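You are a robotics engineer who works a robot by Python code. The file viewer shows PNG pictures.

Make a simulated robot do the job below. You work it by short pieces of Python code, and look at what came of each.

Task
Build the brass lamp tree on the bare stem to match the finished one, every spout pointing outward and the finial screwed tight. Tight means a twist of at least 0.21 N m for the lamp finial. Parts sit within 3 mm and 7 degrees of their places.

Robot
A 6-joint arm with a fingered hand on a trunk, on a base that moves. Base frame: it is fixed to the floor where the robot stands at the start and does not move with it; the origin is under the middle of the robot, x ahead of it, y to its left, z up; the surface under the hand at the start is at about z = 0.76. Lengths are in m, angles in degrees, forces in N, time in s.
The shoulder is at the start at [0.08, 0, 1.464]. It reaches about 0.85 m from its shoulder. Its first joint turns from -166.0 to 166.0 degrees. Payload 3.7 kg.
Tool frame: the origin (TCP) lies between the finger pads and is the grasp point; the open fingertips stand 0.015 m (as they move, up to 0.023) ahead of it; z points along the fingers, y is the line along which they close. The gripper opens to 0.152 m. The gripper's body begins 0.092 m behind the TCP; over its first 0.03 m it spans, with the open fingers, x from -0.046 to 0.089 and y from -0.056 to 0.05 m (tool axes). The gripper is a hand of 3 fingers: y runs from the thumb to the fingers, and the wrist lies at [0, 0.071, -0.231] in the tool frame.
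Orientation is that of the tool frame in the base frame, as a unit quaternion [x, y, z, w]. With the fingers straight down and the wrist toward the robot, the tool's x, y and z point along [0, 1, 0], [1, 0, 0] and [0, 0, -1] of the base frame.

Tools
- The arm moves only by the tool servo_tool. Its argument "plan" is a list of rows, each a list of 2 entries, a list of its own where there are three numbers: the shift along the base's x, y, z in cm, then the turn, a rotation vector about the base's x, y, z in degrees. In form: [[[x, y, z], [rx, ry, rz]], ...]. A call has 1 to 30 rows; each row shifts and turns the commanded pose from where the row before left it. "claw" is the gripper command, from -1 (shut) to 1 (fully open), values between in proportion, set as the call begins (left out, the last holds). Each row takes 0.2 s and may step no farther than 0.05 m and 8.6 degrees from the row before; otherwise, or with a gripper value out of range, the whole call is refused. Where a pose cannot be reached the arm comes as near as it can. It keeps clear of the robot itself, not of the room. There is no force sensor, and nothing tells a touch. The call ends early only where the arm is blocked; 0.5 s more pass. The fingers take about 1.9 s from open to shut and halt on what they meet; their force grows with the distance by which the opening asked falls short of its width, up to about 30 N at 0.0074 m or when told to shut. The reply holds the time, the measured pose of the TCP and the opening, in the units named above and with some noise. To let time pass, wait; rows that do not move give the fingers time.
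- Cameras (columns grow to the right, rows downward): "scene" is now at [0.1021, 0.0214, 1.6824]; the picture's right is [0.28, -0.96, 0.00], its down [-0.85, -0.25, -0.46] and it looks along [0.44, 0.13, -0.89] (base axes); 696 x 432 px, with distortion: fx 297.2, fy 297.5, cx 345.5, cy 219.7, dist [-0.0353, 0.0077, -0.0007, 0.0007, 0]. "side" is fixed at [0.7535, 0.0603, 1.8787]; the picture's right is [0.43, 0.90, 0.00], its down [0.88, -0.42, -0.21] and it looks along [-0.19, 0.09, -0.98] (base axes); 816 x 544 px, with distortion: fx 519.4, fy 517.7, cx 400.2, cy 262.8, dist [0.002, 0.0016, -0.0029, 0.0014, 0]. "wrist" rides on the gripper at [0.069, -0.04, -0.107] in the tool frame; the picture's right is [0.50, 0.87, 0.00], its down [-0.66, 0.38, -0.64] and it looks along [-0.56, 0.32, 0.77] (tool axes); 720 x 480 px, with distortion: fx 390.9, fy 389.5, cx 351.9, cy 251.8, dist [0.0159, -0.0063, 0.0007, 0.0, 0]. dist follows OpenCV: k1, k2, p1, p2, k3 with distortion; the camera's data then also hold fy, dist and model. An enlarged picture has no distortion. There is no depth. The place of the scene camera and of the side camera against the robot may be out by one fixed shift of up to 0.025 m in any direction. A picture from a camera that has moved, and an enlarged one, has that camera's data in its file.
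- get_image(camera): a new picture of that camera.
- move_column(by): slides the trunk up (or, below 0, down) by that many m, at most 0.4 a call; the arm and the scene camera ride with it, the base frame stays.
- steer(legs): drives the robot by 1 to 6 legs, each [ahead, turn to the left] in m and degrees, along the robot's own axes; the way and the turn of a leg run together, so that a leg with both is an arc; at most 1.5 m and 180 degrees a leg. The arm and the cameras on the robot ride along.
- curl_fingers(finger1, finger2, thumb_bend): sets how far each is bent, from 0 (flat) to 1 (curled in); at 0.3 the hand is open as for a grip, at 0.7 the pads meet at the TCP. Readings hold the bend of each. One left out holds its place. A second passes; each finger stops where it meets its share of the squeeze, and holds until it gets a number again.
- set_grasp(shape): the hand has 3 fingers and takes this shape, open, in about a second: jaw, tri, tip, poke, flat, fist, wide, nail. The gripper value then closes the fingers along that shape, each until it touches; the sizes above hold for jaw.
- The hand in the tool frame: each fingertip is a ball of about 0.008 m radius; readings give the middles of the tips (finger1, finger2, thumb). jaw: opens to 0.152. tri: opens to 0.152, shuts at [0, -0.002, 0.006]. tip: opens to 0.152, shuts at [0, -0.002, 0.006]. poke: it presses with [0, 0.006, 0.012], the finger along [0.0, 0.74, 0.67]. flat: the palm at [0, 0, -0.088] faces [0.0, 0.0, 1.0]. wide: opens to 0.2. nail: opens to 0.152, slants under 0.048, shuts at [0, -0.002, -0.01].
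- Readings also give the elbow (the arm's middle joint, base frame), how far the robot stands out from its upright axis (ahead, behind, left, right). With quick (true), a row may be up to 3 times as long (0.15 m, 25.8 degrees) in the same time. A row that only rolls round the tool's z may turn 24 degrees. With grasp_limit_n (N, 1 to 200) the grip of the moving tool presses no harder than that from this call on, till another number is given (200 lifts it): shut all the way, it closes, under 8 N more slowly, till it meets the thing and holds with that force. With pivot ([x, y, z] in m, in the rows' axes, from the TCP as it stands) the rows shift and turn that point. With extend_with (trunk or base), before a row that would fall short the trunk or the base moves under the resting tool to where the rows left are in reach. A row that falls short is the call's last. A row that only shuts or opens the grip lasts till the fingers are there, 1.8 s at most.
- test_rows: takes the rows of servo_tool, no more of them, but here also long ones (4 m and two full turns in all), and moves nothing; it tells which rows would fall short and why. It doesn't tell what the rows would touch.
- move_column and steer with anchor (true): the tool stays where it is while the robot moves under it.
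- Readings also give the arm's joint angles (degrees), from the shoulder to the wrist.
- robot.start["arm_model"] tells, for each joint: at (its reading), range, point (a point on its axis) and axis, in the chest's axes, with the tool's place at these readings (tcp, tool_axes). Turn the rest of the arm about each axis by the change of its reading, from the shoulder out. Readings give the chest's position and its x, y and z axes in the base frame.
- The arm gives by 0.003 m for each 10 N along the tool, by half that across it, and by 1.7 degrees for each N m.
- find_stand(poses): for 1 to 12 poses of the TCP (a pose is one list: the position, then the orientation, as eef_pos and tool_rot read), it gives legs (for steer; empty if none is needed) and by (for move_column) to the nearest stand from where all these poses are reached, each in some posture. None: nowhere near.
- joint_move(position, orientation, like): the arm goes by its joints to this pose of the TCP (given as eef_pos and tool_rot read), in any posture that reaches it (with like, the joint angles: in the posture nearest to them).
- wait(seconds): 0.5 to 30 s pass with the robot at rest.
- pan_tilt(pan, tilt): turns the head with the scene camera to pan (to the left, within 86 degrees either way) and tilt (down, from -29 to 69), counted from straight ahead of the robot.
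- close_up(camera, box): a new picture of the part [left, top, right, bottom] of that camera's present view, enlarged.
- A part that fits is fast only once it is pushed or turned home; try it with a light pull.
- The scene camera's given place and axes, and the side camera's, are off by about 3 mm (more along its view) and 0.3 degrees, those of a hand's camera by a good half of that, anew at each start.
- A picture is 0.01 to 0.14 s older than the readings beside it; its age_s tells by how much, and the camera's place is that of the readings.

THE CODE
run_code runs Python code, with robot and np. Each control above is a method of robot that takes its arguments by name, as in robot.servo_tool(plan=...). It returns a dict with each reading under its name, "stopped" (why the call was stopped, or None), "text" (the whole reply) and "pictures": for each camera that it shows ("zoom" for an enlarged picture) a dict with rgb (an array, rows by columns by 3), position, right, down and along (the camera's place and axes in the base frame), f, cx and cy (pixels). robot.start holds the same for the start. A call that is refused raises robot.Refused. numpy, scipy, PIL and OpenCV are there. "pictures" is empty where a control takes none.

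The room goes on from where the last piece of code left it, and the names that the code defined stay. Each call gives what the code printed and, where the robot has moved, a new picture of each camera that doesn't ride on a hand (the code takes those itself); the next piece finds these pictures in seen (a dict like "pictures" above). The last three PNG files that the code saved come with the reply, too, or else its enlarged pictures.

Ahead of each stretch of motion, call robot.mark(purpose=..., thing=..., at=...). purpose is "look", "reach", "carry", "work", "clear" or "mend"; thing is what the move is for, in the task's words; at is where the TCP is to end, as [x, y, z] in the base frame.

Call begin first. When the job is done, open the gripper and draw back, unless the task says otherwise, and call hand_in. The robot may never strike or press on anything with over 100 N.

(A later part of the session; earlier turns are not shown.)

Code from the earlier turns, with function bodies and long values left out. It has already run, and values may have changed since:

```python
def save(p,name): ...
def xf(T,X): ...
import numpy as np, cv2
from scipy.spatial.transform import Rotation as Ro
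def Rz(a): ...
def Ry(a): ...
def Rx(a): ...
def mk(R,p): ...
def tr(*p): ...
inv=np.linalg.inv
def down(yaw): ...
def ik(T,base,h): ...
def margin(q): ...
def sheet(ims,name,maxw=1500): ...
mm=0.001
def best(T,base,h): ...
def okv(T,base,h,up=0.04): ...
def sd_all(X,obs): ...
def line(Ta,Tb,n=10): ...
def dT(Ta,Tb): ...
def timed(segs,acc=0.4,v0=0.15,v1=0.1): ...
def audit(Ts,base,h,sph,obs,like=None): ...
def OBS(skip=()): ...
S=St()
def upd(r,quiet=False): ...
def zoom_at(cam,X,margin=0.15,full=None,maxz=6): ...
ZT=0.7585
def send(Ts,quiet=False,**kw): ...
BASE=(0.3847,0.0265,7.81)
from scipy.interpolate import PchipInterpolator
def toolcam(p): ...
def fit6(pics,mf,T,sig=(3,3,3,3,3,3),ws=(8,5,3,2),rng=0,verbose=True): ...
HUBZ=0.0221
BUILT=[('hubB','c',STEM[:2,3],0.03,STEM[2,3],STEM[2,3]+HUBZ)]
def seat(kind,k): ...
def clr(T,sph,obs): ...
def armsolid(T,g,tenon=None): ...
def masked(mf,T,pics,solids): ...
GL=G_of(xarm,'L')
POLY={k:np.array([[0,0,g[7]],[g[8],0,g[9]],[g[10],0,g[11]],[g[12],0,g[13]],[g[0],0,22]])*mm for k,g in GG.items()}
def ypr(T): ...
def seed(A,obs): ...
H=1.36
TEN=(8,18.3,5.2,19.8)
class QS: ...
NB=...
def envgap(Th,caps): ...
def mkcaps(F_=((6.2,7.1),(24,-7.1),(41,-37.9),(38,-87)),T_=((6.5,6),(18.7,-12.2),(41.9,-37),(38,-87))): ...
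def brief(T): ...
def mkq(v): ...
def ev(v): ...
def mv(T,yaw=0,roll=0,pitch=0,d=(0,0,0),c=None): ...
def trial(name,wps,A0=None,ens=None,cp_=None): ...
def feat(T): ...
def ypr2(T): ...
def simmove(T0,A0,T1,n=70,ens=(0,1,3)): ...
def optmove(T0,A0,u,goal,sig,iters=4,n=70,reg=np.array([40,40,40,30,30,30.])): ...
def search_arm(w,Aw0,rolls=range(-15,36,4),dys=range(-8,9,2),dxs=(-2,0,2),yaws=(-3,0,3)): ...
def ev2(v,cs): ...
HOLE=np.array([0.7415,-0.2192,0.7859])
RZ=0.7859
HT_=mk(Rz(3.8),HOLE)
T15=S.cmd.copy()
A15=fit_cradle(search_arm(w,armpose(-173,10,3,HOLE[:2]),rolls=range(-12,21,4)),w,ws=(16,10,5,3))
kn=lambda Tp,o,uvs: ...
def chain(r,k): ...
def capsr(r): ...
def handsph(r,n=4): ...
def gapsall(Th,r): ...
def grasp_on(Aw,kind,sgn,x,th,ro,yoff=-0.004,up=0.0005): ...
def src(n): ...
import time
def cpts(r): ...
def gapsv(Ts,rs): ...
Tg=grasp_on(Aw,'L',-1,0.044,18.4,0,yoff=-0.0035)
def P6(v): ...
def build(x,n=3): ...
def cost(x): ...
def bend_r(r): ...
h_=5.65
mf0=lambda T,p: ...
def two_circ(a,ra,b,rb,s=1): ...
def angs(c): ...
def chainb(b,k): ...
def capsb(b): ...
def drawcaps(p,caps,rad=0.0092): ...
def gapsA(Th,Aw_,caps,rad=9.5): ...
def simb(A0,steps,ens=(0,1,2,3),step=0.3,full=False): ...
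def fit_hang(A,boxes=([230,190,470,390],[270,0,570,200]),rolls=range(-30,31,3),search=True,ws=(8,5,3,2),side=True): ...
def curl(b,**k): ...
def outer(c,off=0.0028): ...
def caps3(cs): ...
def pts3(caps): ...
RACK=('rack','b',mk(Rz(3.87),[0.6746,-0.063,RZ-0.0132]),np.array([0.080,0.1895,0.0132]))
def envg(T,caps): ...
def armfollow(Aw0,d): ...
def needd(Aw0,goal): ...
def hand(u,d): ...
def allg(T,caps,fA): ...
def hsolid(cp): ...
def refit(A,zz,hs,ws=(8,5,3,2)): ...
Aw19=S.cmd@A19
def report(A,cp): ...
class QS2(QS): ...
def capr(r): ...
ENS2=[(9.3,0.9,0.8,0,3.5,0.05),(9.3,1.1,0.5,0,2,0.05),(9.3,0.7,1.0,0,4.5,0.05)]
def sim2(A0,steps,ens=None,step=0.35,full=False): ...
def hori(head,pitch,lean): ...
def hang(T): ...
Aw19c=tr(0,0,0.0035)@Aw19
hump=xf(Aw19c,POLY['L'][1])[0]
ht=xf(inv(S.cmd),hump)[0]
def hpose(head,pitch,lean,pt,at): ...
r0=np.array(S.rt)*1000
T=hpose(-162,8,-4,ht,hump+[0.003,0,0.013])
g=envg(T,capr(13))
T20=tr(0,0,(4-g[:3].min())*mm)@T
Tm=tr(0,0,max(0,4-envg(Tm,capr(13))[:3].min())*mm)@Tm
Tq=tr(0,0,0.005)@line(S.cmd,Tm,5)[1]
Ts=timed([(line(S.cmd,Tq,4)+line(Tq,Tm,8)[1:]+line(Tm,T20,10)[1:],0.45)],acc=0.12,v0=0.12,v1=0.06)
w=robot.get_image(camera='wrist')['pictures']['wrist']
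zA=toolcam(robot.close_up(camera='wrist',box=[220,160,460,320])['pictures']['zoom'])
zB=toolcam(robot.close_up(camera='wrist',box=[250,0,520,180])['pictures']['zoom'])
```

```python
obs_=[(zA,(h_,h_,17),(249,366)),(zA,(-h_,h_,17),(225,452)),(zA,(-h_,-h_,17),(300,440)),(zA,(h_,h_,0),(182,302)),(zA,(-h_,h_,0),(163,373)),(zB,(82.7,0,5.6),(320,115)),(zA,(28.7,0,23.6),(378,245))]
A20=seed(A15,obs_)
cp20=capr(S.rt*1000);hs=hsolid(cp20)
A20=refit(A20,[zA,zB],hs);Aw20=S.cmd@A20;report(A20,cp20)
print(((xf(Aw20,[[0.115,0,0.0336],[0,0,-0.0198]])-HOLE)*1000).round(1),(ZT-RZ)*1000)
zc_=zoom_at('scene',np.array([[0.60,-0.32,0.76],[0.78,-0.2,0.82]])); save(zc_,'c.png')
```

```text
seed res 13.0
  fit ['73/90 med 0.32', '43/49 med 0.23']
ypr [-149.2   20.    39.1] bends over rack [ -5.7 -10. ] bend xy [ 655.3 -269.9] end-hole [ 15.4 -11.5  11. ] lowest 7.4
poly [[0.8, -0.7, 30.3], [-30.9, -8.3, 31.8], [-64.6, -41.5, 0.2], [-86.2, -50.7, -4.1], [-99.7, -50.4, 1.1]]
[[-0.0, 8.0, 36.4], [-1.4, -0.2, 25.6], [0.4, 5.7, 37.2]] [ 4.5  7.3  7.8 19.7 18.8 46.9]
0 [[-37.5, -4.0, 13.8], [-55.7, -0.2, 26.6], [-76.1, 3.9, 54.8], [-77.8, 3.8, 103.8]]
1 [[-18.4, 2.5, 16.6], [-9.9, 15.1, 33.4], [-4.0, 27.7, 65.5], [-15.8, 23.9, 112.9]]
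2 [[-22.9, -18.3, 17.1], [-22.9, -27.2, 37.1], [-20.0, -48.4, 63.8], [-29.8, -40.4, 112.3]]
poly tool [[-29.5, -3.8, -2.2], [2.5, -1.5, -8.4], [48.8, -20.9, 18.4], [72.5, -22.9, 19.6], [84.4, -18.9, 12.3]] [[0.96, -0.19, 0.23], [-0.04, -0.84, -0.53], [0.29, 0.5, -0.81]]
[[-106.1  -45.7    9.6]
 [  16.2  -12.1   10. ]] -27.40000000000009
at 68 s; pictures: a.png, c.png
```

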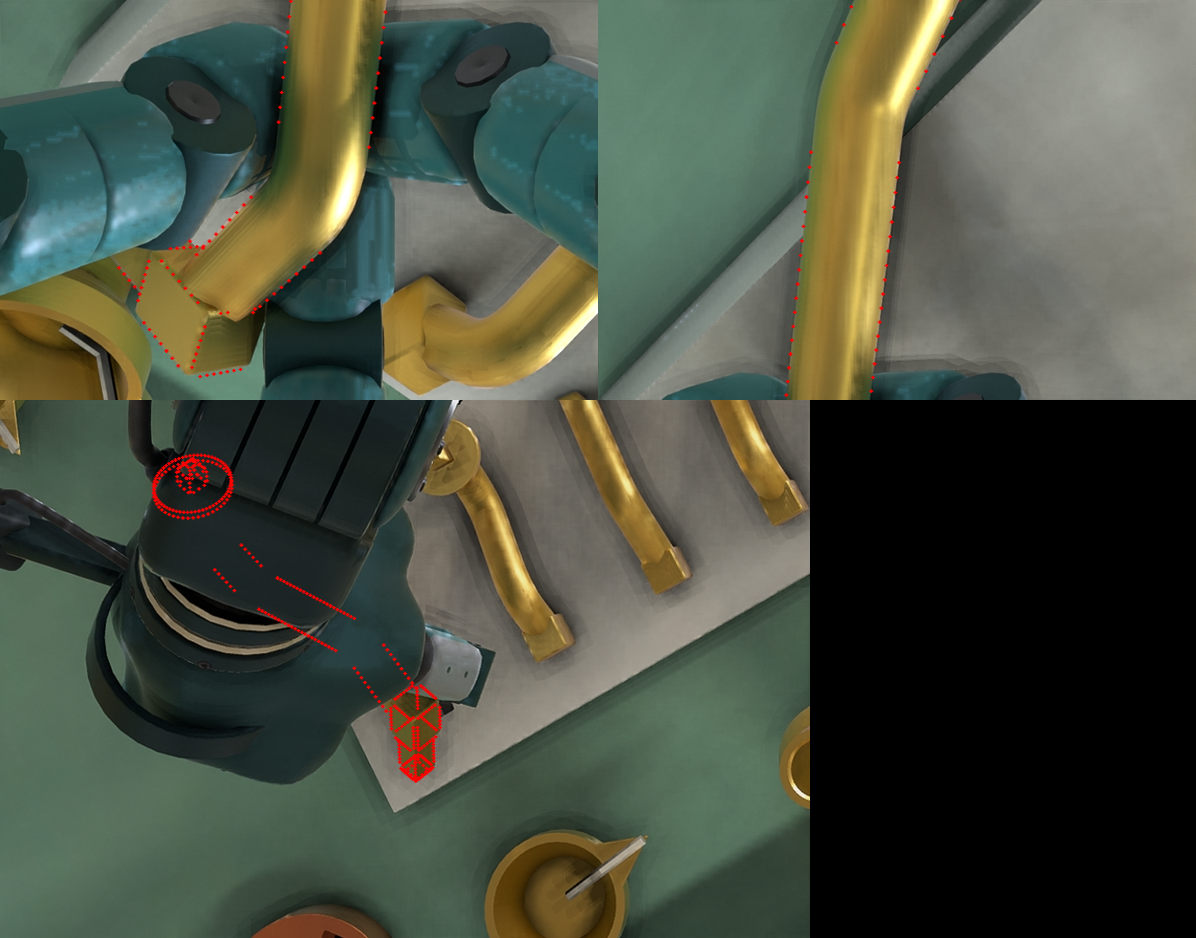

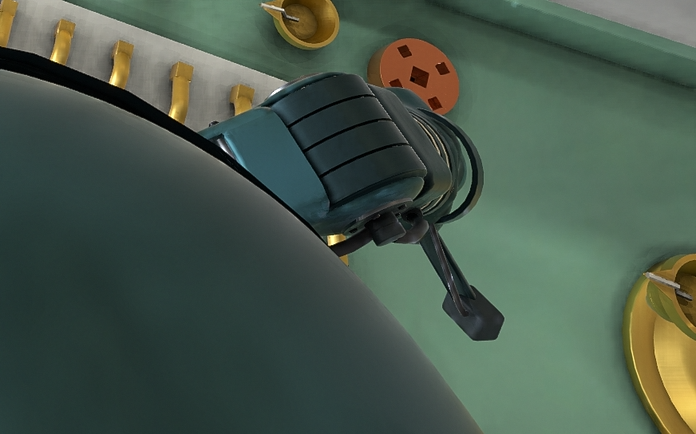

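```python
RB=RACK[2].copy();RB[:3,3]*=1000;RH=RACK[3]*1000
def boxsd(X):
    Y=(X-RB[:3,3])@RB[:3,:3];Y[...,2]+=20;q=np.abs(Y)-(RH+[0,0,20]);m=np.maximum(q,0);n=np.linalg.norm(m,axis=-1)
    g=np.where((n>1e-9)[...,None],m/(n[...,None]+1e-12),(q==q.max(-1,keepdims=True))*1.0)*np.sign(Y)
    return n+np.minimum(q.max(-1),0),g@RB[:3,:3].T
class QS3(QS):
    def contacts(s,R,p,X1,X0):
        C=[];Y=(X1-p)@R
        for j in range(5):
            if j<3:
                a=s.poly[j]+(0.15*(s.poly[1]-s.poly[0]) if j==0 else 0);d=s.poly[j+1]-a;q=a+np.clip((Y-a)@d/(d@d),0,1)[...,None]*d;rr=5.9
            elif j==3: q=np.clip(Y,[-4.7,-4.7,1],[4.7,4.7,16]);rr=1.0
            else: q=np.clip(Y,[-3,-3,-18],[3,3,0]);rr=1.0
            v=q-Y;n=np.linalg.norm(v,axis=-1)+1e-9
            for l in range(6):
                i=n[l].argmin();ph=n[l,i]-rr-s.rf
                if ph<1.5: nn=v[l,i]/n[l,i];C.append((R@(q[l,i]-rr*nn)+p,R@nn,ph,X1[l,i]-X0[l,i],s.mu_f,('f',l,j)))
        up=np.array([0,0,1.]);Z=np.zeros(3);zt=ZT*1000;Pw=s.poly@R.T+p
        n=R[:,2];d=-(up-n*n[2]);d/=np.linalg.norm(d)+1e-9;vd=R@np.array([s.g[0],0,32])+p+13*d
        V=np.r_[s.tv@R.T+p,[vd],Pw[1:4]];rad=np.r_[np.zeros(13),[5.9]*3];sd,g=boxsd(V)
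        for j in range(len(V)):
            if V[j,2]-rad[j]-zt<1.5: C.append((V[j]-rad[j]*up,up,V[j,2]-rad[j]-zt,Z,s.mu_r,('t',j)))
            if sd[j]-rad[j]<1.5: C.append((V[j]-rad[j]*g[j],g[j],sd[j]-rad[j],Z,s.mu_r,('r',j)))
        t=np.linspace(0.02,0.98,100)[:,None]
        for j in(1,2):
            X=Pw[j]+t*(Pw[j+1]-Pw[j]);sd,g=boxsd(X);i=sd.argmin()
            if sd[i]<7.4 and 0<i<99: C.append((X[i]-5.9*g[i],g[i],sd[i]-5.9,Z,s.mu_r,('e',j)))
        return C
QS2=QS3
TABLE=('tab','b',mk(np.eye(3),[0.66,-0.1,ZT-0.06]),np.array([0.3,0.8,0.06]))
def envg(T,caps):
    X=xf(T,pts3(caps));return np.r_[(sd_all(X,[RACK,TABLE]).reshape(3,-1).min(1)*1000-9.3),(sd_all(X,NB[:-1]).reshape(3,-1).min(1)*1000-9.3)]
print('edge gap',boxsd(xf(Aw20,POLY['L'][1]+np.linspace(0,1,50)[:,None]*(POLY['L'][2]-POLY['L'][1]))*1000)[0].min()-5.9)
def rep(a,T): return brief(a)+' hump'+str(((xf(a,POLY['L'][1])[0]-HOLE)*1000).round(0).tolist())+' ob'+str(((xf(a,POLY['L'][3])[0]-HOLE)*1000).round(0).tolist())+' tool'+str((xf(inv(T)@a,POLY['L'][1:3])*1000).round(0).astype(int).tolist())
ENS2=[(9.3,0.9,0.8,0,3.5,0.05),(9.3,1.1,0.5,0,2,0.05),(9.3,0.7,1.0,0,4.5,0.05),(9.3,1.2,1.0,0,3,0.05)]
for a in sim2(Aw20,[(S.cmd,10),(S.cmd,10)]): print(rep(a,S.cmd),S.q_.N)
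def HPz(head,pitch,lean,p): return mk(hori(head,pitch,lean),HOLE+np.array(p)*mm)
print(hang(S.cmd),((S.cmd[:3,3]-HOLE)*1000).round(1))
wp=[S.cmd,HPz(-162,10,0,[-26,-22,24]),HPz(-168,12,0,[-24,-45,22]),HPz(-176,12,0,[-20,-58,15]),HPz(-180,10,0,[-15,-63,-3])]
for T in wp: print(envg(T,capr(10)).round(1),int(best(T,BASE,H)),clr(T,handsph(0.01),OBS(skip=('a7','rack','a6','table'))))
t0=time.time()
for tr_ in sim2(Aw20,[(T,10) for T in wp],full=True):
    print(len(tr_),[brief(a) for a in tr_[::45]]);print('   ',rep(tr_[-1],wp[-1]))
print(time.time()-t0)
```

```text
edge gap -0.10119827693198591
[-146, 26, 51] e[17, -16, 18] hump[-33.0, -9.0, 30.0] ob[-82.0, -54.0, -11.0] tool[[5, -2, -7], [47, -25, 23]] {('f', 2, 0): 0.11, ('f', 4, 0): 0.58, ('f', 0, 1): 0.62, ('e', 1): 0.67}
[-143, 29, 55] e[17, -15, 22] hump[-33.0, -10.0, 30.0] ob[-78.0, -57.0, -14.0] tool[[6, -2, -6], [46, -27, 25]] {('f', 2, 0): 0.11, ('f', 4, 0): 0.58, ('f', 0, 1): 0.62, ('e', 1): 0.67}
[-148, 25, 50] e[16, -16, 17] hump[-33.0, -9.0, 30.0] ob[-84.0, -53.0, -10.0] tool[[5, -2, -7], [48, -24, 22]] {('f', 2, 0): 0.11, ('f', 4, 0): 0.58, ('f', 0, 1): 0.62, ('e', 1): 0.67}
[-149, 23, 47] e[16, -16, 15] hump[-32.0, -9.0, 30.0] ob[-85.0, -52.0, -8.0] tool[[4, -2, -7], [49, -23, 20]] {('f', 2, 0): 0.11, ('f', 4, 0): 0.58, ('f', 0, 1): 0.62, ('e', 1): 0.67}
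[-162.    8.   -4.] [-27.8  -6.3  23.7]
[ 4.5  7.3  7.8 19.6 18.9 46.8] 25 (np.float64(59.8), 'c7')
[ 4.8  8.3  7.5 36.3 34.6 62.1] 19 (np.float64(60.2), 'c7')
[ 5.9  8.1 20.6 54.3 58.7 85.6] 24 (np.float64(55.9), 'refsp94')
[11.3 14.  25.7 59.6 73.1 99.6] 35 (np.float64(47.2), 'hc')
[  5.2   8.7   7.6  60.8  76.1 105.3] 42 (np.float64(31.9), 'hc')
257 ['[-149, 20, 41] e[16, -12, 12]', '[-149, 34, 31] e[18, -20, 17]', '[-160, 34, 27] e[19, -40, 17]', '[-168, 33, 25] e[20, -60, 14]', '[-178, 28, 34] e[20, -83, 8]', '[179, 18, 52] e[18, -97, -6]']
    [178, 14, 58] e[17, -101, -10] hump[-15.0, -64.0, 4.0] ob[-88.0, -73.0, -22.0] tool[[-1, -1, -7], [52, -15, 6]]
257 ['[-149, 21, 41] e[16, -12, 12]', '[-149, 34, 33] e[18, -21, 18]', '[-154, 33, 26] e[18, -36, 14]', '[-160, 31, 24] e[19, -52, 10]', '[-169, 26, 29] e[21, -73, 2]', '[-174, 16, 44] e[20, -88, -13]']
    [-176, 13, 52] e[19, -94, -16] hump[-17.0, -64.0, 3.0] ob[-90.0, -80.0, -22.0] tool[[1, -1, -7], [53, -19, 7]]
257 ['[-150, 20, 41] e[16, -13, 12]', '[-150, 34, 30] e[18, -20, 17]', '[-162, 35, 29] e[20, -44, 18]', '[-172, 34, 29] e[20, -65, 17]', '[178, 30, 43] e[17, -91, 13]', '[174, 20, 63] e[14, -105, 2]']
    [174, 16, 66] e[14, -106, -5] hump[-14.0, -65.0, 4.0] ob[-88.0, -69.0, -22.0] tool[[-2, -2, -7], [52, -13, 5]]
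257 ['[-150, 20, 41] e[16, -13, 12]', '[-151, 34, 22] e[17, -17, 16]', '[-162, 35, 20] e[19, -39, 16]', '[-172, 34, 20] e[20, -60, 15]', '[180, 29, 29] e[20, -83, 8]', '[176, 18, 45] e[18, -97, -8]']
    [175, 14, 51] e[17, -100, -13] hump[-14.0, -65.0, 5.0] ob[-88.0, -69.0, -22.0] tool[[-2, -2, -8], [52, -12, 7]]
17.335648775100708
at 68 s; pictures: none, as the robot has not moved
```

```python
upd(robot.wait(seconds=3));print(S.tips.round(4).tolist())
zA2=toolcam(robot.close_up(camera='wrist',box=[220,160,460,320])['pictures']['zoom']);zB2=toolcam(robot.close_up(camera='wrist',box=[250,0,520,180])['pictures']['zoom'])
mf=masked(mf0,A20,[zA,zB],[armsolid(A20,GL,TEN),hs]);Aa,_=fit6([zA,zB],mf,A20,sig=(1,1,1,1,1,1),ws=(4,2))
mf=masked(mf0,A20,[zA2,zB2],[armsolid(A20,GL,TEN),hs]);Ab,_=fit6([zA2,zB2],mf,A20,sig=(1,1,1,1,1,1),ws=(6,4,2))
print(((xf(Ab,POLY['L'])-xf(Aa,POLY['L']))*1000).round(2),dT(Aa,Ab)[1].round(2))
sheet([np.clip(128+2*(b['rgb'].astype(int)-a['rgb']),0,255).astype(np.uint8) for a,b in((zA,zA2),(zB,zB2))],'a.png')
for pitch in (20,35,45):
    for lean in (-15,0,15,30): print(pitch,lean,[int(best(HPz(h,pitch,lean,[-40,-20,22]),BASE,H)) for h in (-170,-160,-150,-140,-130,-120)])
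```

```text
t=70.8 stop: None pos [0.7153, -0.2252, 0.8087] q [52.3, -4.4, 105.2, -15.3, -59.2, -146.4] h 1.3611 w 0.0045 bend [0.69, 0.69, 0.69] r [11.2, 10.5, 10.1] z [5.9, 5.9, 5.6]
[[0.0097, 0.0055, 0.0059], [-0.0092, 0.005, 0.0059], [-0.0002, -0.0101, 0.0056]]
  fit ['72/89 med 0.31', '43/49 med 0.23']
  fit ['24/89 med 0.68', '2/49 med 0.32']
[[ 0.09  0.09 -0.09]
 [ 0.04  0.04 -0.38]
 [ 0.23 -0.29 -0.96]
 [ 0.23 -0.36 -1.2 ]
 [ 0.18 -0.34 -1.28]] [ 0.42  0.54 -0.17]
20 -15 [40, 19, 3, 10, 24, 33]
20 0 [23, 7, -4, 3, 14, 23]
20 15 [14, 3, -7, 0, 10, 18]
20 30 [9, 0, -7, 1, 9, 17]
35 -15 [28, 17, 13, 19, 27, 34]
35 0 [8, 1, 1, 11, 19, 27]
35 15 [2, -7, 0, 8, 16, 24]
35 30 [-1, -6, 2, 10, 18, 5]
45 -15 [21, 21, 16, 23, 29, 34]
45 0 [10, 1, 9, 16, 23, 30]
45 15 [-6, 0, 7, 15, 23, 14]
45 30 [-5, 2, 10, 7, -52, -67]
at 71 s; pictures: scene, side, a.png
```

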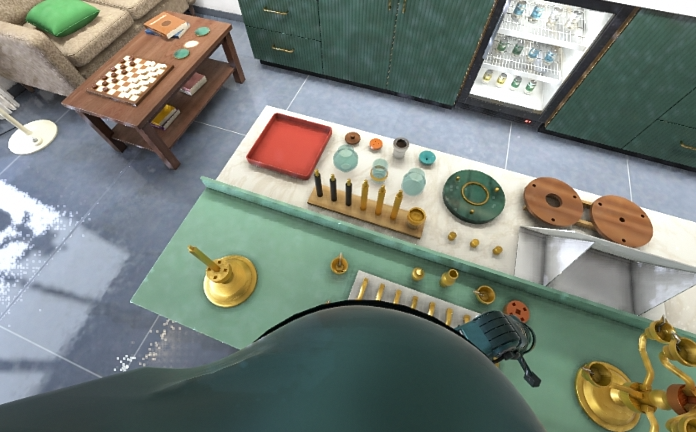

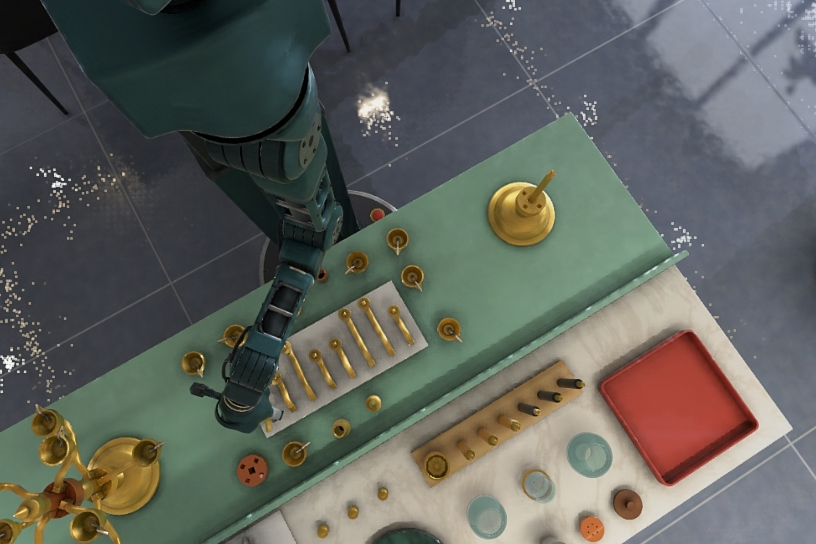

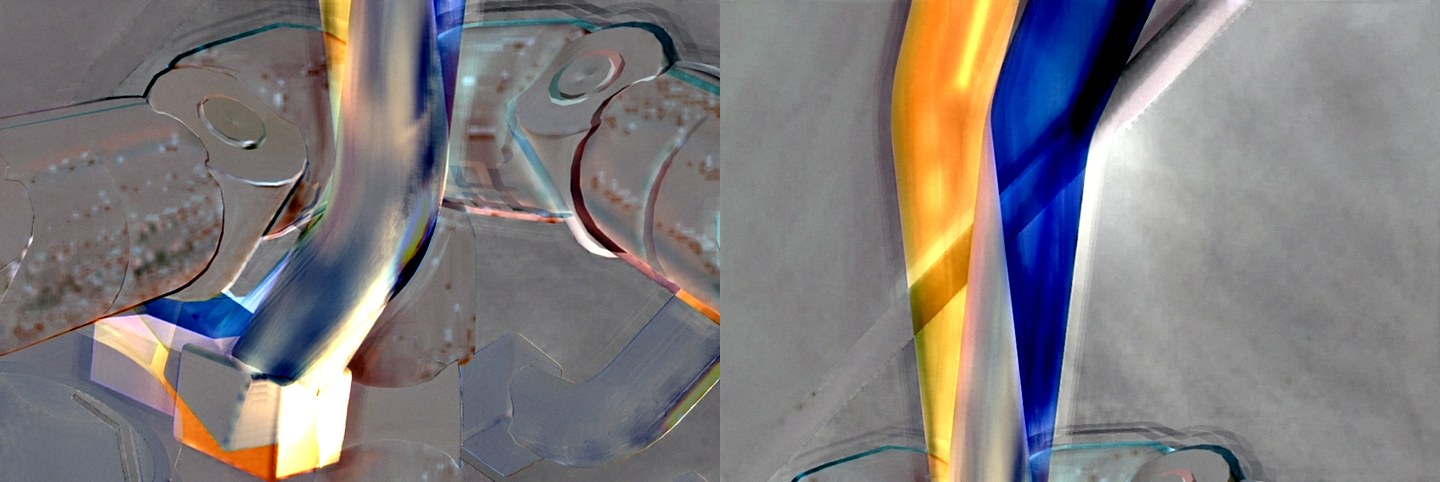

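```python
w=robot.get_image(camera='wrist')['pictures']['wrist'];wt=toolcam(w)
zA,zB=zA2,zB2;S.zz=[zA,zB];S.zside=zoom_at('side',np.array([[0.69,-0.25,0.79],[0.76,-0.19,0.82]]))
obs_=[(zA,(h_,h_,17),(278,385)),(zA,(-h_,h_,17),(275,480)),(zA,(h_,-h_,17),(350,370)),(zA,(h_,h_,0),(180,345)),(zA,(-h_,h_,0),(178,437)),(zA,(4,4,-18.3),(95,325)),(zA,(-4,4,-18.3),(92,378)),(zB,(82.7,0,5.6),(225,75)),(zA,(28.7,0,23.6),(385,235))]
A21=seed(A20,obs_)
cp21=capr(S.rt*1000);hs=hsolid(cp21)
A21=refit(A21,[zA,zB],hs);Aw21=S.cmd@A21;report(A21,cp21)
print(((xf(Aw21,[[0.115,0,0.0336],[0,0,-0.0198]])-HOLE)*1000).round(1),(ZT-RZ)*1000)
print('edge gap',boxsd(xf(Aw21,POLY['L'][1]+np.linspace(0,1,50)[:,None]*(POLY['L'][2]-POLY['L'][1]))*1000)[0].min()-5.9)
save(w,'b.png')
```

```text
seed res 25.0
  fit ['93/118 med 0.36', '48/55 med 0.24']
ypr [-137.1   34.6   54.6] bends over rack [-14.2 -25. ] bend xy [ 668.9 -279.3] end-hole [ 14.5 -11.5  27.1] lowest 22.3
poly [[-6.6, -1.6, 39.8], [-36.3, -11.9, 30.9], [-54.6, -48.9, -8.3], [-72.6, -60.1, -19.1], [-87.1, -60.9, -18.7]]
[[2.0, 9.2, 34.8], [1.9, 0.2, 19.8], [0.7, 4.0, 35.0]] [ 4.3  7.3  7.8 19.1 18.8 46.9]
0 [[-38.9, -3.8, 13.6], [-57.2, 0.1, 26.5], [-77.3, 4.2, 54.8], [-77.8, 3.8, 103.8]]
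1 [[-18.4, 2.5, 16.6], [-9.9, 15.1, 33.4], [-4.0, 27.7, 65.5], [-15.8, 23.9, 112.9]]
2 [[-22.9, -18.3, 17.1], [-22.9, -27.2, 37.1], [-20.0, -48.4, 63.8], [-29.8, -40.4, 112.3]]
poly tool [[-23.6, -3.0, -12.8], [8.8, -3.3, -8.3], [42.8, -30.4, 28.5], [64.7, -34.9, 36.7], [78.5, -31.3, 34.1]] [[0.82, -0.31, 0.48], [0.08, -0.77, -0.64], [0.57, 0.56, -0.6]]
[[-96.3 -56.6 -13.2]
 [ 15.5 -12.   26.5]] -27.40000000000009
edge gap 0.3741466039899475
at 71 s; pictures: a.png, b.png
```

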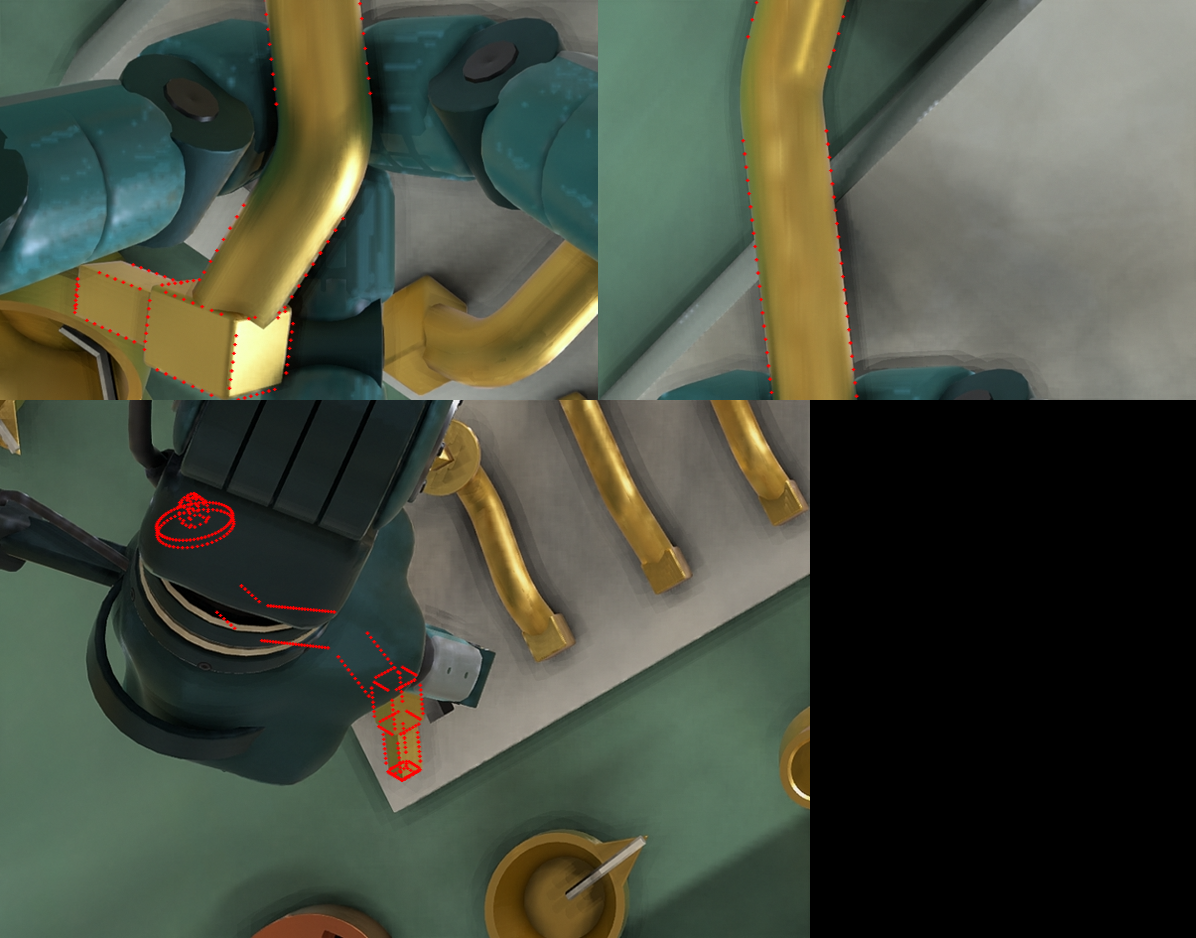

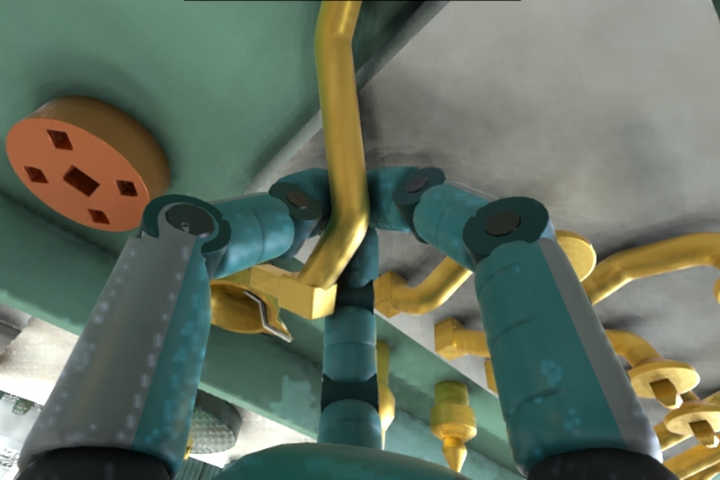

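```python
ENS2=[(9.3,0.9,0.7,0,3.5,0.05),(9.3,1.1,0.45,0,2,0.05),(9.3,0.7,1.0,0,4.5,0.05),(9.3,1.2,0.6,0,3,0.05)]
def rep(a,T): return brief(a)+' hump'+str(((xf(a,POLY['L'][1])[0]-HOLE)*1000).round(0).tolist())+' ob'+str(((xf(a,POLY['L'][3])[0]-HOLE)*1000).round(0).tolist())+' peg'+str(((xf(a,[.115,0,.044])[0]-HOLE)*1000).round(0).tolist())+' tool'+str((xf(inv(T)@a,POLY['L'][1:3])*1000).round(0).astype(int).tolist())
for name,wp in (('a',[S.cmd,HPz(-160,8,-4,[-30,-28,23]),HPz(-160,8,-4,[-32,-55,16]),HPz(-168,6,-2,[-28,-70,2]),HPz(-178,3,0,[-18,-78,-7])]),
                ('b',[S.cmd,HPz(-160,8,-4,[-28,-28,23]),HPz(-162,8,-4,[-26,-55,17]),HPz(-170,6,-2,[-22,-72,3]),HPz(-180,3,0,[-16,-80,-7])])):
    for T in wp: print(envg(T,capr(10))[:3].round(1),int(best(T,BASE,H)),clr(T,handsph(0.01),OBS(skip=('a7','rack','a6','table'))))
    print(min(envg(T,capr(10))[:3].min() for a,b in zip(wp[:-1],wp[1:]) for T in line(a,b,10)),envg(wp[-1],capr(22))[:3].round(1))
    for tr_ in sim2(Aw21,[(T,10) for T in wp]+[(wp[-1],22)],full=True):
        print(len(tr_),[brief(a) for a in tr_[40::45]]);print('   ',rep(tr_[-1],wp[-1]))
```

```text
[4.5 7.3 7.8] 25 (np.float64(59.8), 'c7')
[3.7 6.5 9.3] 18 (np.float64(63.7), 'c7')
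[12.5  8.4 27.5] 15 (np.float64(48.8), 'refsp94')
[10.6 12.7 13. ] 26 (np.float64(38.9), 'refsp94')
[2.3 3.4 3.5] 40 (np.float64(27.4), 'hc')
1.861510670284373 [1.8 3.9 3.6]
325 ['[-143, 35, 47] e[15, -24, 22]', '[-149, 33, 37] e[14, -38, 17]', '[-153, 30, 33] e[13, -54, 10]', '[-158, 24, 35] e[13, -72, -1]', '[-164, 16, 42] e[14, -90, -13]', '[-170, 11, 49] e[17, -104, -21]', '[-175, -5, 97] e[17, -114, -19]']
    [-175, -5, 97] e[17, -114, -19] hump[-16.0, -75.0, -22.0] ob[-91.0, -94.0, -13.0] peg[-103.0, -62.0, -16.0] tool[[-2, 3, 15], [51, -17, 5]]
325 ['[-141, 34, 47] e[13, -23, 21]', '[-144, 32, 37] e[11, -35, 14]', '[-147, 28, 33] e[9, -51, 7]', '[-153, 23, 36] e[10, -68, -2]', '[-160, 16, 42] e[11, -87, -13]', '[-167, 11, 50] e[15, -102, -19]', '[-171, -2, 85] e[15, -112, -23]']
    [-171, -2, 85] e[15, -112, -23] hump[-20.0, -76.0, -18.0] ob[-94.0, -101.0, -17.0] peg[-108.0, -69.0, -14.0] tool[[2, 3, 11], [53, -22, 8]]
325 ['[-145, 37, 50] e[16, -27, 27]', '[-157, 39, 48] e[16, -50, 30]', '[-172, 39, 48] e[13, -78, 30]', '[177, 34, 54] e[8, -101, 23]', '[172, 25, 61] e[5, -116, 10]', '[170, 16, 65] e[9, -123, -4]', '[169, -4, 93] e[11, -125, -21]']
    [169, -5, 97] e[11, -125, -19] hump[-10.0, -78.0, -22.0] ob[-88.0, -76.0, -13.0] peg[-90.0, -42.0, -16.0] tool[[-8, -1, 15], [48, -6, 5]]
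325 ['[-142, 34, 45] e[14, -22, 21]', '[-145, 32, 34] e[12, -34, 14]', '[-148, 28, 30] e[11, -49, 7]', '[-154, 23, 33] e[12, -67, -3]', '[-161, 16, 41] e[13, -87, -14]', '[-168, 11, 52] e[17, -104, -19]', '[-173, -2, 85] e[17, -114, -23]']
    [-173, -2, 85] e[17, -114, -23] hump[-17.0, -76.0, -19.0] ob[-92.0, -99.0, -17.0] peg[-105.0, -67.0, -14.0] tool[[-1, 2, 12], [51, -21, 8]]
[4.5 7.3 7.8] 25 (np.float64(59.8), 'c7')
[3.7 6.5 9.4] 19 (np.float64(61.9), 'c7')
[12.9  9.6 28.3] 19 (np.float64(47.0), 'refsp94')
[11.6 13.7 14. ] 29 (np.float64(37.9), 'refsp94')
[2.3 3.4 3.5] 42 (np.float64(24.3), 'hc')
2.1779828698579653 [1.8 3.9 3.6]
327 ['[-143, 34, 44] e[16, -23, 21]', '[-150, 33, 34] e[17, -37, 16]', '[-155, 30, 29] e[17, -53, 10]', '[-160, 25, 30] e[19, -70, 0]', '[-166, 18, 36] e[19, -89, -12]', '[-172, 11, 45] e[19, -105, -22]', '[-177, -3, 88] e[17, -117, -22]']
    [-177, -5, 97] e[18, -116, -19] hump[-14.0, -76.0, -22.0] ob[-90.0, -92.0, -13.0] peg[-101.0, -59.0, -16.0] tool[[-2, 4, 15], [50, -16, 5]]
327 ['[-141, 34, 46] e[14, -23, 20]', '[-145, 32, 35] e[13, -34, 14]', '[-149, 29, 30] e[14, -50, 8]', '[-155, 24, 31] e[15, -67, -1]', '[-162, 18, 36] e[15, -86, -12]', '[-169, 12, 47] e[17, -103, -20]', '[-173, -1, 83] e[15, -115, -23]']
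    [-173, -2, 85] e[15, -115, -23] hump[-18.0, -77.0, -18.0] ob[-93.0, -99.0, -17.0] peg[-106.0, -67.0, -14.0] tool[[3, 3, 11], [54, -21, 8]]
327 ['[-146, 36, 51] e[17, -28, 26]', '[-159, 38, 49] e[18, -53, 28]', '[-171, 37, 50] e[16, -78, 27]', '[-176, 32, 55] e[15, -96, 20]', '[177, 24, 61] e[12, -113, 9]', '[174, 15, 66] e[12, -122, -5]', '[172, -4, 94] e[13, -125, -20]']
    [172, -5, 97] e[13, -124, -19] hump[-9.0, -79.0, -22.0] ob[-87.0, -80.0, -13.0] peg[-92.0, -46.0, -16.0] tool[[-6, 1, 15], [49, -9, 5]]
327 ['[-142, 34, 44] e[15, -22, 20]', '[-146, 32, 33] e[15, -34, 14]', '[-151, 29, 26] e[15, -48, 7]', '[-156, 24, 28] e[16, -66, -2]', '[-163, 17, 33] e[17, -85, -14]', '[-171, 11, 46] e[18, -104, -21]', '[-175, -2, 85] e[17, -116, -23]']
    [-175, -2, 85] e[17, -116, -23] hump[-15.0, -77.0, -19.0] ob[-91.0, -97.0, -17.0] peg[-103.0, -65.0, -14.0] tool[[0, 3, 12], [52, -20, 8]]
at 71 s; pictures: none, as the robot has not moved
```

```python
def tryp(name,wp,r=10,A0=None,ens=None,k=60):
    print(name,'env %.1f'%min(envg(T,capr(r))[:3].min() for a,b in zip(wp[:-1],wp[1:]) for T in line(a,b,8)),'ik',[int(best(T,BASE,H)) for T in wp],min(clr(T,handsph(0.01),OBS(skip=('a7','rack','a6','table'))) for T in wp))
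    o=sim2(Aw21 if A0 is None else A0,[(T,r) for T in wp],full=True,ens=ens,step=0.45)
    for tr_ in o: print('  ',[ypr(a)[[0,2]].round(0).astype(int).tolist() for a in tr_[40::k]],rep(tr_[-1],wp[-1]))
    return o
E3=[ENS2[0],ENS2[1],ENS2[2]]
tryp('c',[S.cmd,HPz(-162,12,0,[-25,-28,24]),HPz(-168,16,6,[-20,-52,23]),HPz(-180,16,10,[-16,-68,16]),HPz(-186,10,12,[-14,-72,-2])],ens=E3)
tryp('d',[S.cmd,HPz(-162,12,0,[-25,-28,24]),HPz(-162,20,6,[-20,-52,23]),HPz(-170,24,10,[-16,-68,16]),HPz(-178,20,12,[-14,-72,-1])],ens=E3)
tryp('e',[S.cmd,HPz(-165,5,0,[-25,-28,24]),HPz(-175,0,6,[-20,-52,23]),HPz(-190,0,10,[-16,-68,16]),HPz(-200,-5,12,[-14,-72,-2])],ens=E3)
tryp('f',[S.cmd,HPz(-162,10,0,[-27,-28,24]),HPz(-165,12,8,[-26,-54,20]),HPz(-175,12,15,[-26,-70,10]),HPz(-182,10,20,[-24,-80,-2])],ens=E3);
```

```text
c env 4.3 ik [25, 17, 18, 30, 39] (np.float64(9.4), 'refsp94')
   [[-147, 44], [-162, 28], [-178, 27], [176, 44]] [176, 12, 46] e[18, -106, -19] hump[-15.0, -74.0, 4.0] ob[-89.0, -79.0, -22.0] peg[-101.0, -54.0, -1.0] tool[[0, -1, -6], [52, -18, 5]]
   [[-145, 45], [-158, 27], [-173, 25], [179, 45]] [179, 13, 46] e[17, -104, -18] hump[-17.0, -73.0, 4.0] ob[-91.0, -82.0, -22.0] peg[-104.0, -57.0, -1.0] tool[[2, 0, -7], [54, -20, 5]]
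   [[-150, 50], [-171, 47], [172, 52], [168, 66]] [168, 16, 66] e[10, -119, -5] hump[-13.0, -75.0, 4.0] ob[-87.0, -71.0, -22.0] peg[-93.0, -38.0, -11.0] tool[[-2, -1, -6], [52, -14, 4]]
d env 4.1 ik [25, 17, 8, 12, 24] (np.float64(7.1), 'refsp94')
   [[-147, 44], [-160, 24], [-172, 20], [179, 47]] [179, 14, 50] e[21, -107, -15] hump[-13.0, -74.0, 5.0] ob[-86.0, -83.0, -22.0] peg[-100.0, -57.0, -3.0] tool[[-3, -1, -6], [53, -13, -2]]
   [[-145, 45], [-155, 25], [-168, 18], [-177, 43]] [-177, 14, 46] e[20, -102, -16] hump[-17.0, -73.0, 6.0] ob[-89.0, -86.0, -22.0] peg[-104.0, -63.0, -1.0] tool[[0, 0, -7], [55, -14, -3]]
   [[-150, 50], [-168, 42], [177, 40], [171, 65]] [171, 17, 65] e[16, -117, -3] hump[-11.0, -74.0, 6.0] ob[-84.0, -75.0, -22.0] peg[-92.0, -43.0, -11.0] tool[[-6, -1, -6], [51, -9, -3]]
e env 4.5 ik [25, 24, 32, 36, 34] (np.float64(13.7), 'refsp94')
   [[-147, 43], [-163, 27], [-179, 27], [173, 44]] [172, 12, 48] e[11, -109, -18] hump[-18.0, -73.0, 4.0] ob[-92.0, -72.0, -22.0] peg[-102.0, -46.0, -2.0] tool[[4, -1, -6], [48, -30, 16]]
   [[-145, 43], [-158, 24], [-175, 26], [174, 49]] [173, 13, 51] e[11, -110, -16] hump[-19.0, -73.0, 3.0] ob[-93.0, -74.0, -22.0] peg[-103.0, -46.0, -3.0] tool[[5, -1, -5], [48, -31, 16]]
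   [[-149, 50], [-171, 49], [171, 54], [166, 64]] [166, 16, 66] e[6, -118, -5] hump[-16.0, -73.0, 4.0] ob[-90.0, -66.0, -22.0] peg[-94.0, -34.0, -11.0] tool[[2, 0, -6], [48, -26, 14]]
f env 3.8 ik [25, 18, 14, 21, 27] (np.float64(-17.5), 'refsp94')
   [[-146, 44], [-160, 25], [-173, 20], [179, 21]] [179, 13, 22] e[12, -100, -25] hump[-25.0, -83.0, 7.0] ob[-98.0, -87.0, -22.0] peg[-113.0, -75.0, 7.0] tool[[-1, 0, -10], [52, -14, 6]]
   [[-145, 44], [-155, 26], [-168, 22], [-180, 29]] [-180, 12, 32] e[10, -105, -25] hump[-26.0, -83.0, 5.0] ob[-99.0, -90.0, -22.0] peg[-114.0, -73.0, 4.0] tool[[1, 0, -8], [54, -17, 5]]
   [[-149, 50], [-171, 43], [167, 55], [157, 64]] [157, 18, 64] e[-4, -134, -1] hump[-20.0, -87.0, 7.0] ob[-90.0, -70.0, -22.0] peg[-91.0, -37.0, -11.0] tool[[-6, -3, -10], [49, -6, 4]]
at 71 s; pictures: none, as the robot has not moved
```

```python
ob_=OBS(skip=('a7','rack','a6','table'))
for p in ([-24,-66,-2],[-34,-66,-2],[-34,-72,-2],[-44,-68,-2]):
    print(p,[(pt,ln,round(float(clr(HPz(-182,pt,ln,p),handsph(0.01),ob_)[0])),round(float(envg(HPz(-182,pt,ln,p),capr(10))[:3].min())),round(float(envg(HPz(-182,pt,ln,p),capr(19))[:3].min()))) for pt,ln in((10,15),(10,20),(20,15),(20,20),(20,25),(30,20))])
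tryp('g',[S.cmd,HPz(-162,10,0,[-27,-28,24]),HPz(-166,14,8,[-26,-52,21]),HPz(-176,16,15,[-28,-64,12]),HPz(-182,18,20,[-32,-68,0])],ens=ENS2)
tryp('h',[S.cmd,HPz(-162,10,0,[-27,-28,24]),HPz(-168,12,10,[-24,-52,22]),HPz(-182,14,18,[-22,-62,14]),HPz(-190,16,22,[-28,-66,0])],ens=ENS2);
```

```text
[-24, -66, -2] [(10, 15, 6, 6, 3), (10, 20, -4, 5, 2), (20, 15, 13, 6, 4), (20, 20, 4, 5, 3), (20, 25, -4, 5, 1), (30, 20, 19, 6, 3)]
[-34, -66, -2] [(10, 15, 8, 6, 3), (10, 20, -3, 5, 2), (20, 15, 18, 6, 4), (20, 20, 9, 5, 3), (20, 25, 2, 5, 1), (30, 20, 26, 6, 3)]
[-34, -72, -2] [(10, 15, 2, 6, 3), (10, 20, -8, 5, 2), (20, 15, 13, 6, 4), (20, 20, 4, 5, 3), (20, 25, -2, 5, 1), (30, 20, 22, 6, 3)]
[-44, -68, -2] [(10, 15, 8, 6, 3), (10, 20, -1, 5, 2), (20, 15, 22, 6, 4), (20, 20, 14, 5, 3), (20, 25, 7, 5, 1), (30, 20, 25, 6, 3)]
g env 3.9 ik [25, 18, 15, 21, 23] (np.float64(2.6), 'refsp94')
   [[-146, 44], [-161, 28], [-174, 31]] [179, 15, 58] e[1, -106, -10] hump[-32.0, -70.0, 5.0] ob[-105.0, -79.0, -22.0] peg[-118.0, -51.0, -7.0] tool[[-2, 0, -5], [53, -18, -4]]
   [[-145, 44], [-156, 27], [-171, 34]] [-177, 14, 43] e[3, -98, -17] hump[-33.0, -71.0, 6.0] ob[-106.0, -84.0, -22.0] peg[-121.0, -62.0, -0.0] tool[[-1, -1, -7], [53, -20, -3]]
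   [[-149, 50], [-172, 48], [171, 56]] [167, 19, 62] e[-1, -116, 0] hump[-25.0, -72.0, 9.0] ob[-97.0, -67.0, -22.0] peg[-103.0, -35.0, -10.0] tool[[-10, -1, -8], [46, -10, -1]]
   [[-146, 42], [-157, 25], [-172, 33]] [-179, 14, 52] e[3, -103, -13] hump[-32.0, -70.0, 5.0] ob[-105.0, -82.0, -22.0] peg[-119.0, -56.0, -4.0] tool[[-2, -1, -5], [52, -19, -4]]
h env 4.4 ik [25, 18, 17, 28, 33] (np.float64(3.7), 'refsp94')
   [[-146, 44], [-161, 26], [-176, 34]] [175, 15, 66] e[0, -109, -5] hump[-29.0, -68.0, 4.0] ob[-103.0, -73.0, -22.0] peg[-112.0, -41.0, -11.0] tool[[-1, 0, -4], [52, -22, -5]]
   [[-145, 44], [-157, 25], [-174, 41]] [178, 15, 59] e[2, -105, -9] hump[-30.0, -68.0, 4.0] ob[-103.0, -77.0, -22.0] peg[-115.0, -48.0, -7.0] tool[[0, 0, -5], [52, -24, -5]]
   [[-149, 50], [-171, 48], [173, 57]] [168, 17, 65] e[-1, -113, -2] hump[-25.0, -69.0, 6.0] ob[-98.0, -65.0, -22.0] peg[-105.0, -33.0, -11.0] tool[[-5, 0, -6], [49, -17, -3]]
   [[-146, 42], [-158, 23], [-175, 39]] [176, 16, 65] e[1, -108, -5] hump[-29.0, -68.0, 4.0] ob[-103.0, -75.0, -22.0] peg[-113.0, -44.0, -11.0] tool[[-1, 0, -5], [51, -23, -6]]
at 71 s; pictures: none, as the robot has not moved
```

```python
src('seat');print(HUBZ,BUILT)
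def grasp_roll(kind,sgn,x,ro,th=18.4,yoff=-0.004,up=0.0):
    Pp=POLY[kind];z=np.interp(x,Pp[:,0],Pp[:,2]);R=Ry(th)@down(90 if sgn>0 else -90)@Rx(-ro)
    return mk(R,np.array([x,0,z])-R@np.array([0,yoff,0.006+up]))
G=grasp_roll('L',-1,0.055,90);print(G.round(3))
for ro in (90,75,60):
  G=grasp_roll('L',-1,0.055,ro)
  for k in range(4):
    T=seat('L',k)@G
    print(ro,k,[int(okv(T,BASE,h)) for h in (1.28,1.32,1.36,1.41,1.46)],[s.round(0).tolist() for s in ik(T,BASE,H)[0] if margin(s)>0],clr(T,handsph(0.017),OBS()))
```

```text
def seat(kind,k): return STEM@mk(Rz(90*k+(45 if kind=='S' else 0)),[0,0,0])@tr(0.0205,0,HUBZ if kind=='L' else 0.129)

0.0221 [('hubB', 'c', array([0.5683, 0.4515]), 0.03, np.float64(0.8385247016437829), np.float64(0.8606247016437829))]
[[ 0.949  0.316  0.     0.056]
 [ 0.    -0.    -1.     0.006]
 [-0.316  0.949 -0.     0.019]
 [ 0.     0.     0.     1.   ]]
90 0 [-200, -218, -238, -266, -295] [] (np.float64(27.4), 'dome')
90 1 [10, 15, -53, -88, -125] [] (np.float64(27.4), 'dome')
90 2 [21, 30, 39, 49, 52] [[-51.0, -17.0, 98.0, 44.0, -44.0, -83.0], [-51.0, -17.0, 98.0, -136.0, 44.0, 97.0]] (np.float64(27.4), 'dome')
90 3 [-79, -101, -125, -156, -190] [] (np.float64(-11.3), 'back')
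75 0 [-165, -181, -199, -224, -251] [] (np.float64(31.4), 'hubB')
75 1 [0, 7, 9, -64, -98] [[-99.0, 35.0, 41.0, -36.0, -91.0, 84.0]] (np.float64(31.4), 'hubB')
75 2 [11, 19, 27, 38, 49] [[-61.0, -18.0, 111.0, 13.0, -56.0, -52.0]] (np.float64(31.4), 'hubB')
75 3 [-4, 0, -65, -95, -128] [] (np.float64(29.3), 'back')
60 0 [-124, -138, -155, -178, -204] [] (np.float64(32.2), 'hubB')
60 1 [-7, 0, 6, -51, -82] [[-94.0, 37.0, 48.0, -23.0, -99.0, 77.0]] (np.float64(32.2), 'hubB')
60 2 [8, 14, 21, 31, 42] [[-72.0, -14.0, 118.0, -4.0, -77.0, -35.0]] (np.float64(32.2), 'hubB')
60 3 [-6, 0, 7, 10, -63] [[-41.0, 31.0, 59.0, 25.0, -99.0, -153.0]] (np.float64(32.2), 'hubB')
at 71 s; pictures: none, as the robot has not moved
```

```python
wp=[S.cmd,HPz(-160,8,-4,[-28,-28,24]),HPz(-163,8,-4,[-25,-55,18]),HPz(-171,6,-2,[-20,-72,4]),HPz(-180,3,0,[-15,-80,-4])]
def smooth(wp,n=8):
    s=np.r_[0,np.cumsum([np.linalg.norm(dT(a,b)[0])/0.05+np.linalg.norm(dT(a,b)[1])/8.6/2 for a,b in zip(wp[:-1],wp[1:])])]
    f=PchipInterpolator(s,np.array([T[:3,3] for T in wp]));g=PchipInterpolator(s,np.array([dT(wp[0],T)[1] for T in wp]))
    return [mk(Ro.from_rotvec(g(t),degrees=True).as_matrix()@wp[0][:3,:3],f(t)) for t in np.linspace(0,s[-1],n*(len(wp)-1)+1)]
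Ts=timed([(smooth(wp),0.2)],acc=0.04,v0=0.05,v1=0.03)
print(len(Ts),min(envg(T,capr(10))[:3].min() for T in Ts));audit(Ts,BASE,H,handsph(0.01),ob_,S.q)
robot.mark(purpose='mend',thing='long arm',at=[float(v) for v in wp[-1][:3,3]])
send(Ts);print(S.tips.round(4).tolist())
w=robot.get_image(camera='wrist')['pictures']['wrist'];save(w,'a.png')
S.zside=zoom_at('side',np.array([[0.62,-0.35,0.76],[0.76,-0.25,0.79]]));save(S.zside,'b.png')
```

```text
20 4.465094143788114
rows 19 margin 19 q4min 82 q2min -5 maxdq 2 tilt 9 zmax 0.810 {'hc': '24@19', 'refsp94': '31@19', 'refcup94': '40@19', 'c7': '60@0', 'a5b': '62@0'}
t=75.0 stop: None pos [0.726, -0.2972, 0.7824] q [54.3, 11.3, 81.8, -27.4, -63.1, -129.6] h 1.3611 w 0.0042 bend [0.69, 0.69, 0.69] r [10.2, 10.5, 10.1] z [6.4, 5.9, 5.6]
   meas-cmd mm [-0.5  2.   0.5] deg [ 0.   -0.21 -0.  ]
[[0.0089, 0.005, 0.0064], [-0.0092, 0.005, 0.0059], [-0.0002, -0.0101, 0.0056]]
at 75 s; pictures: scene, side, a.png, b.png
```

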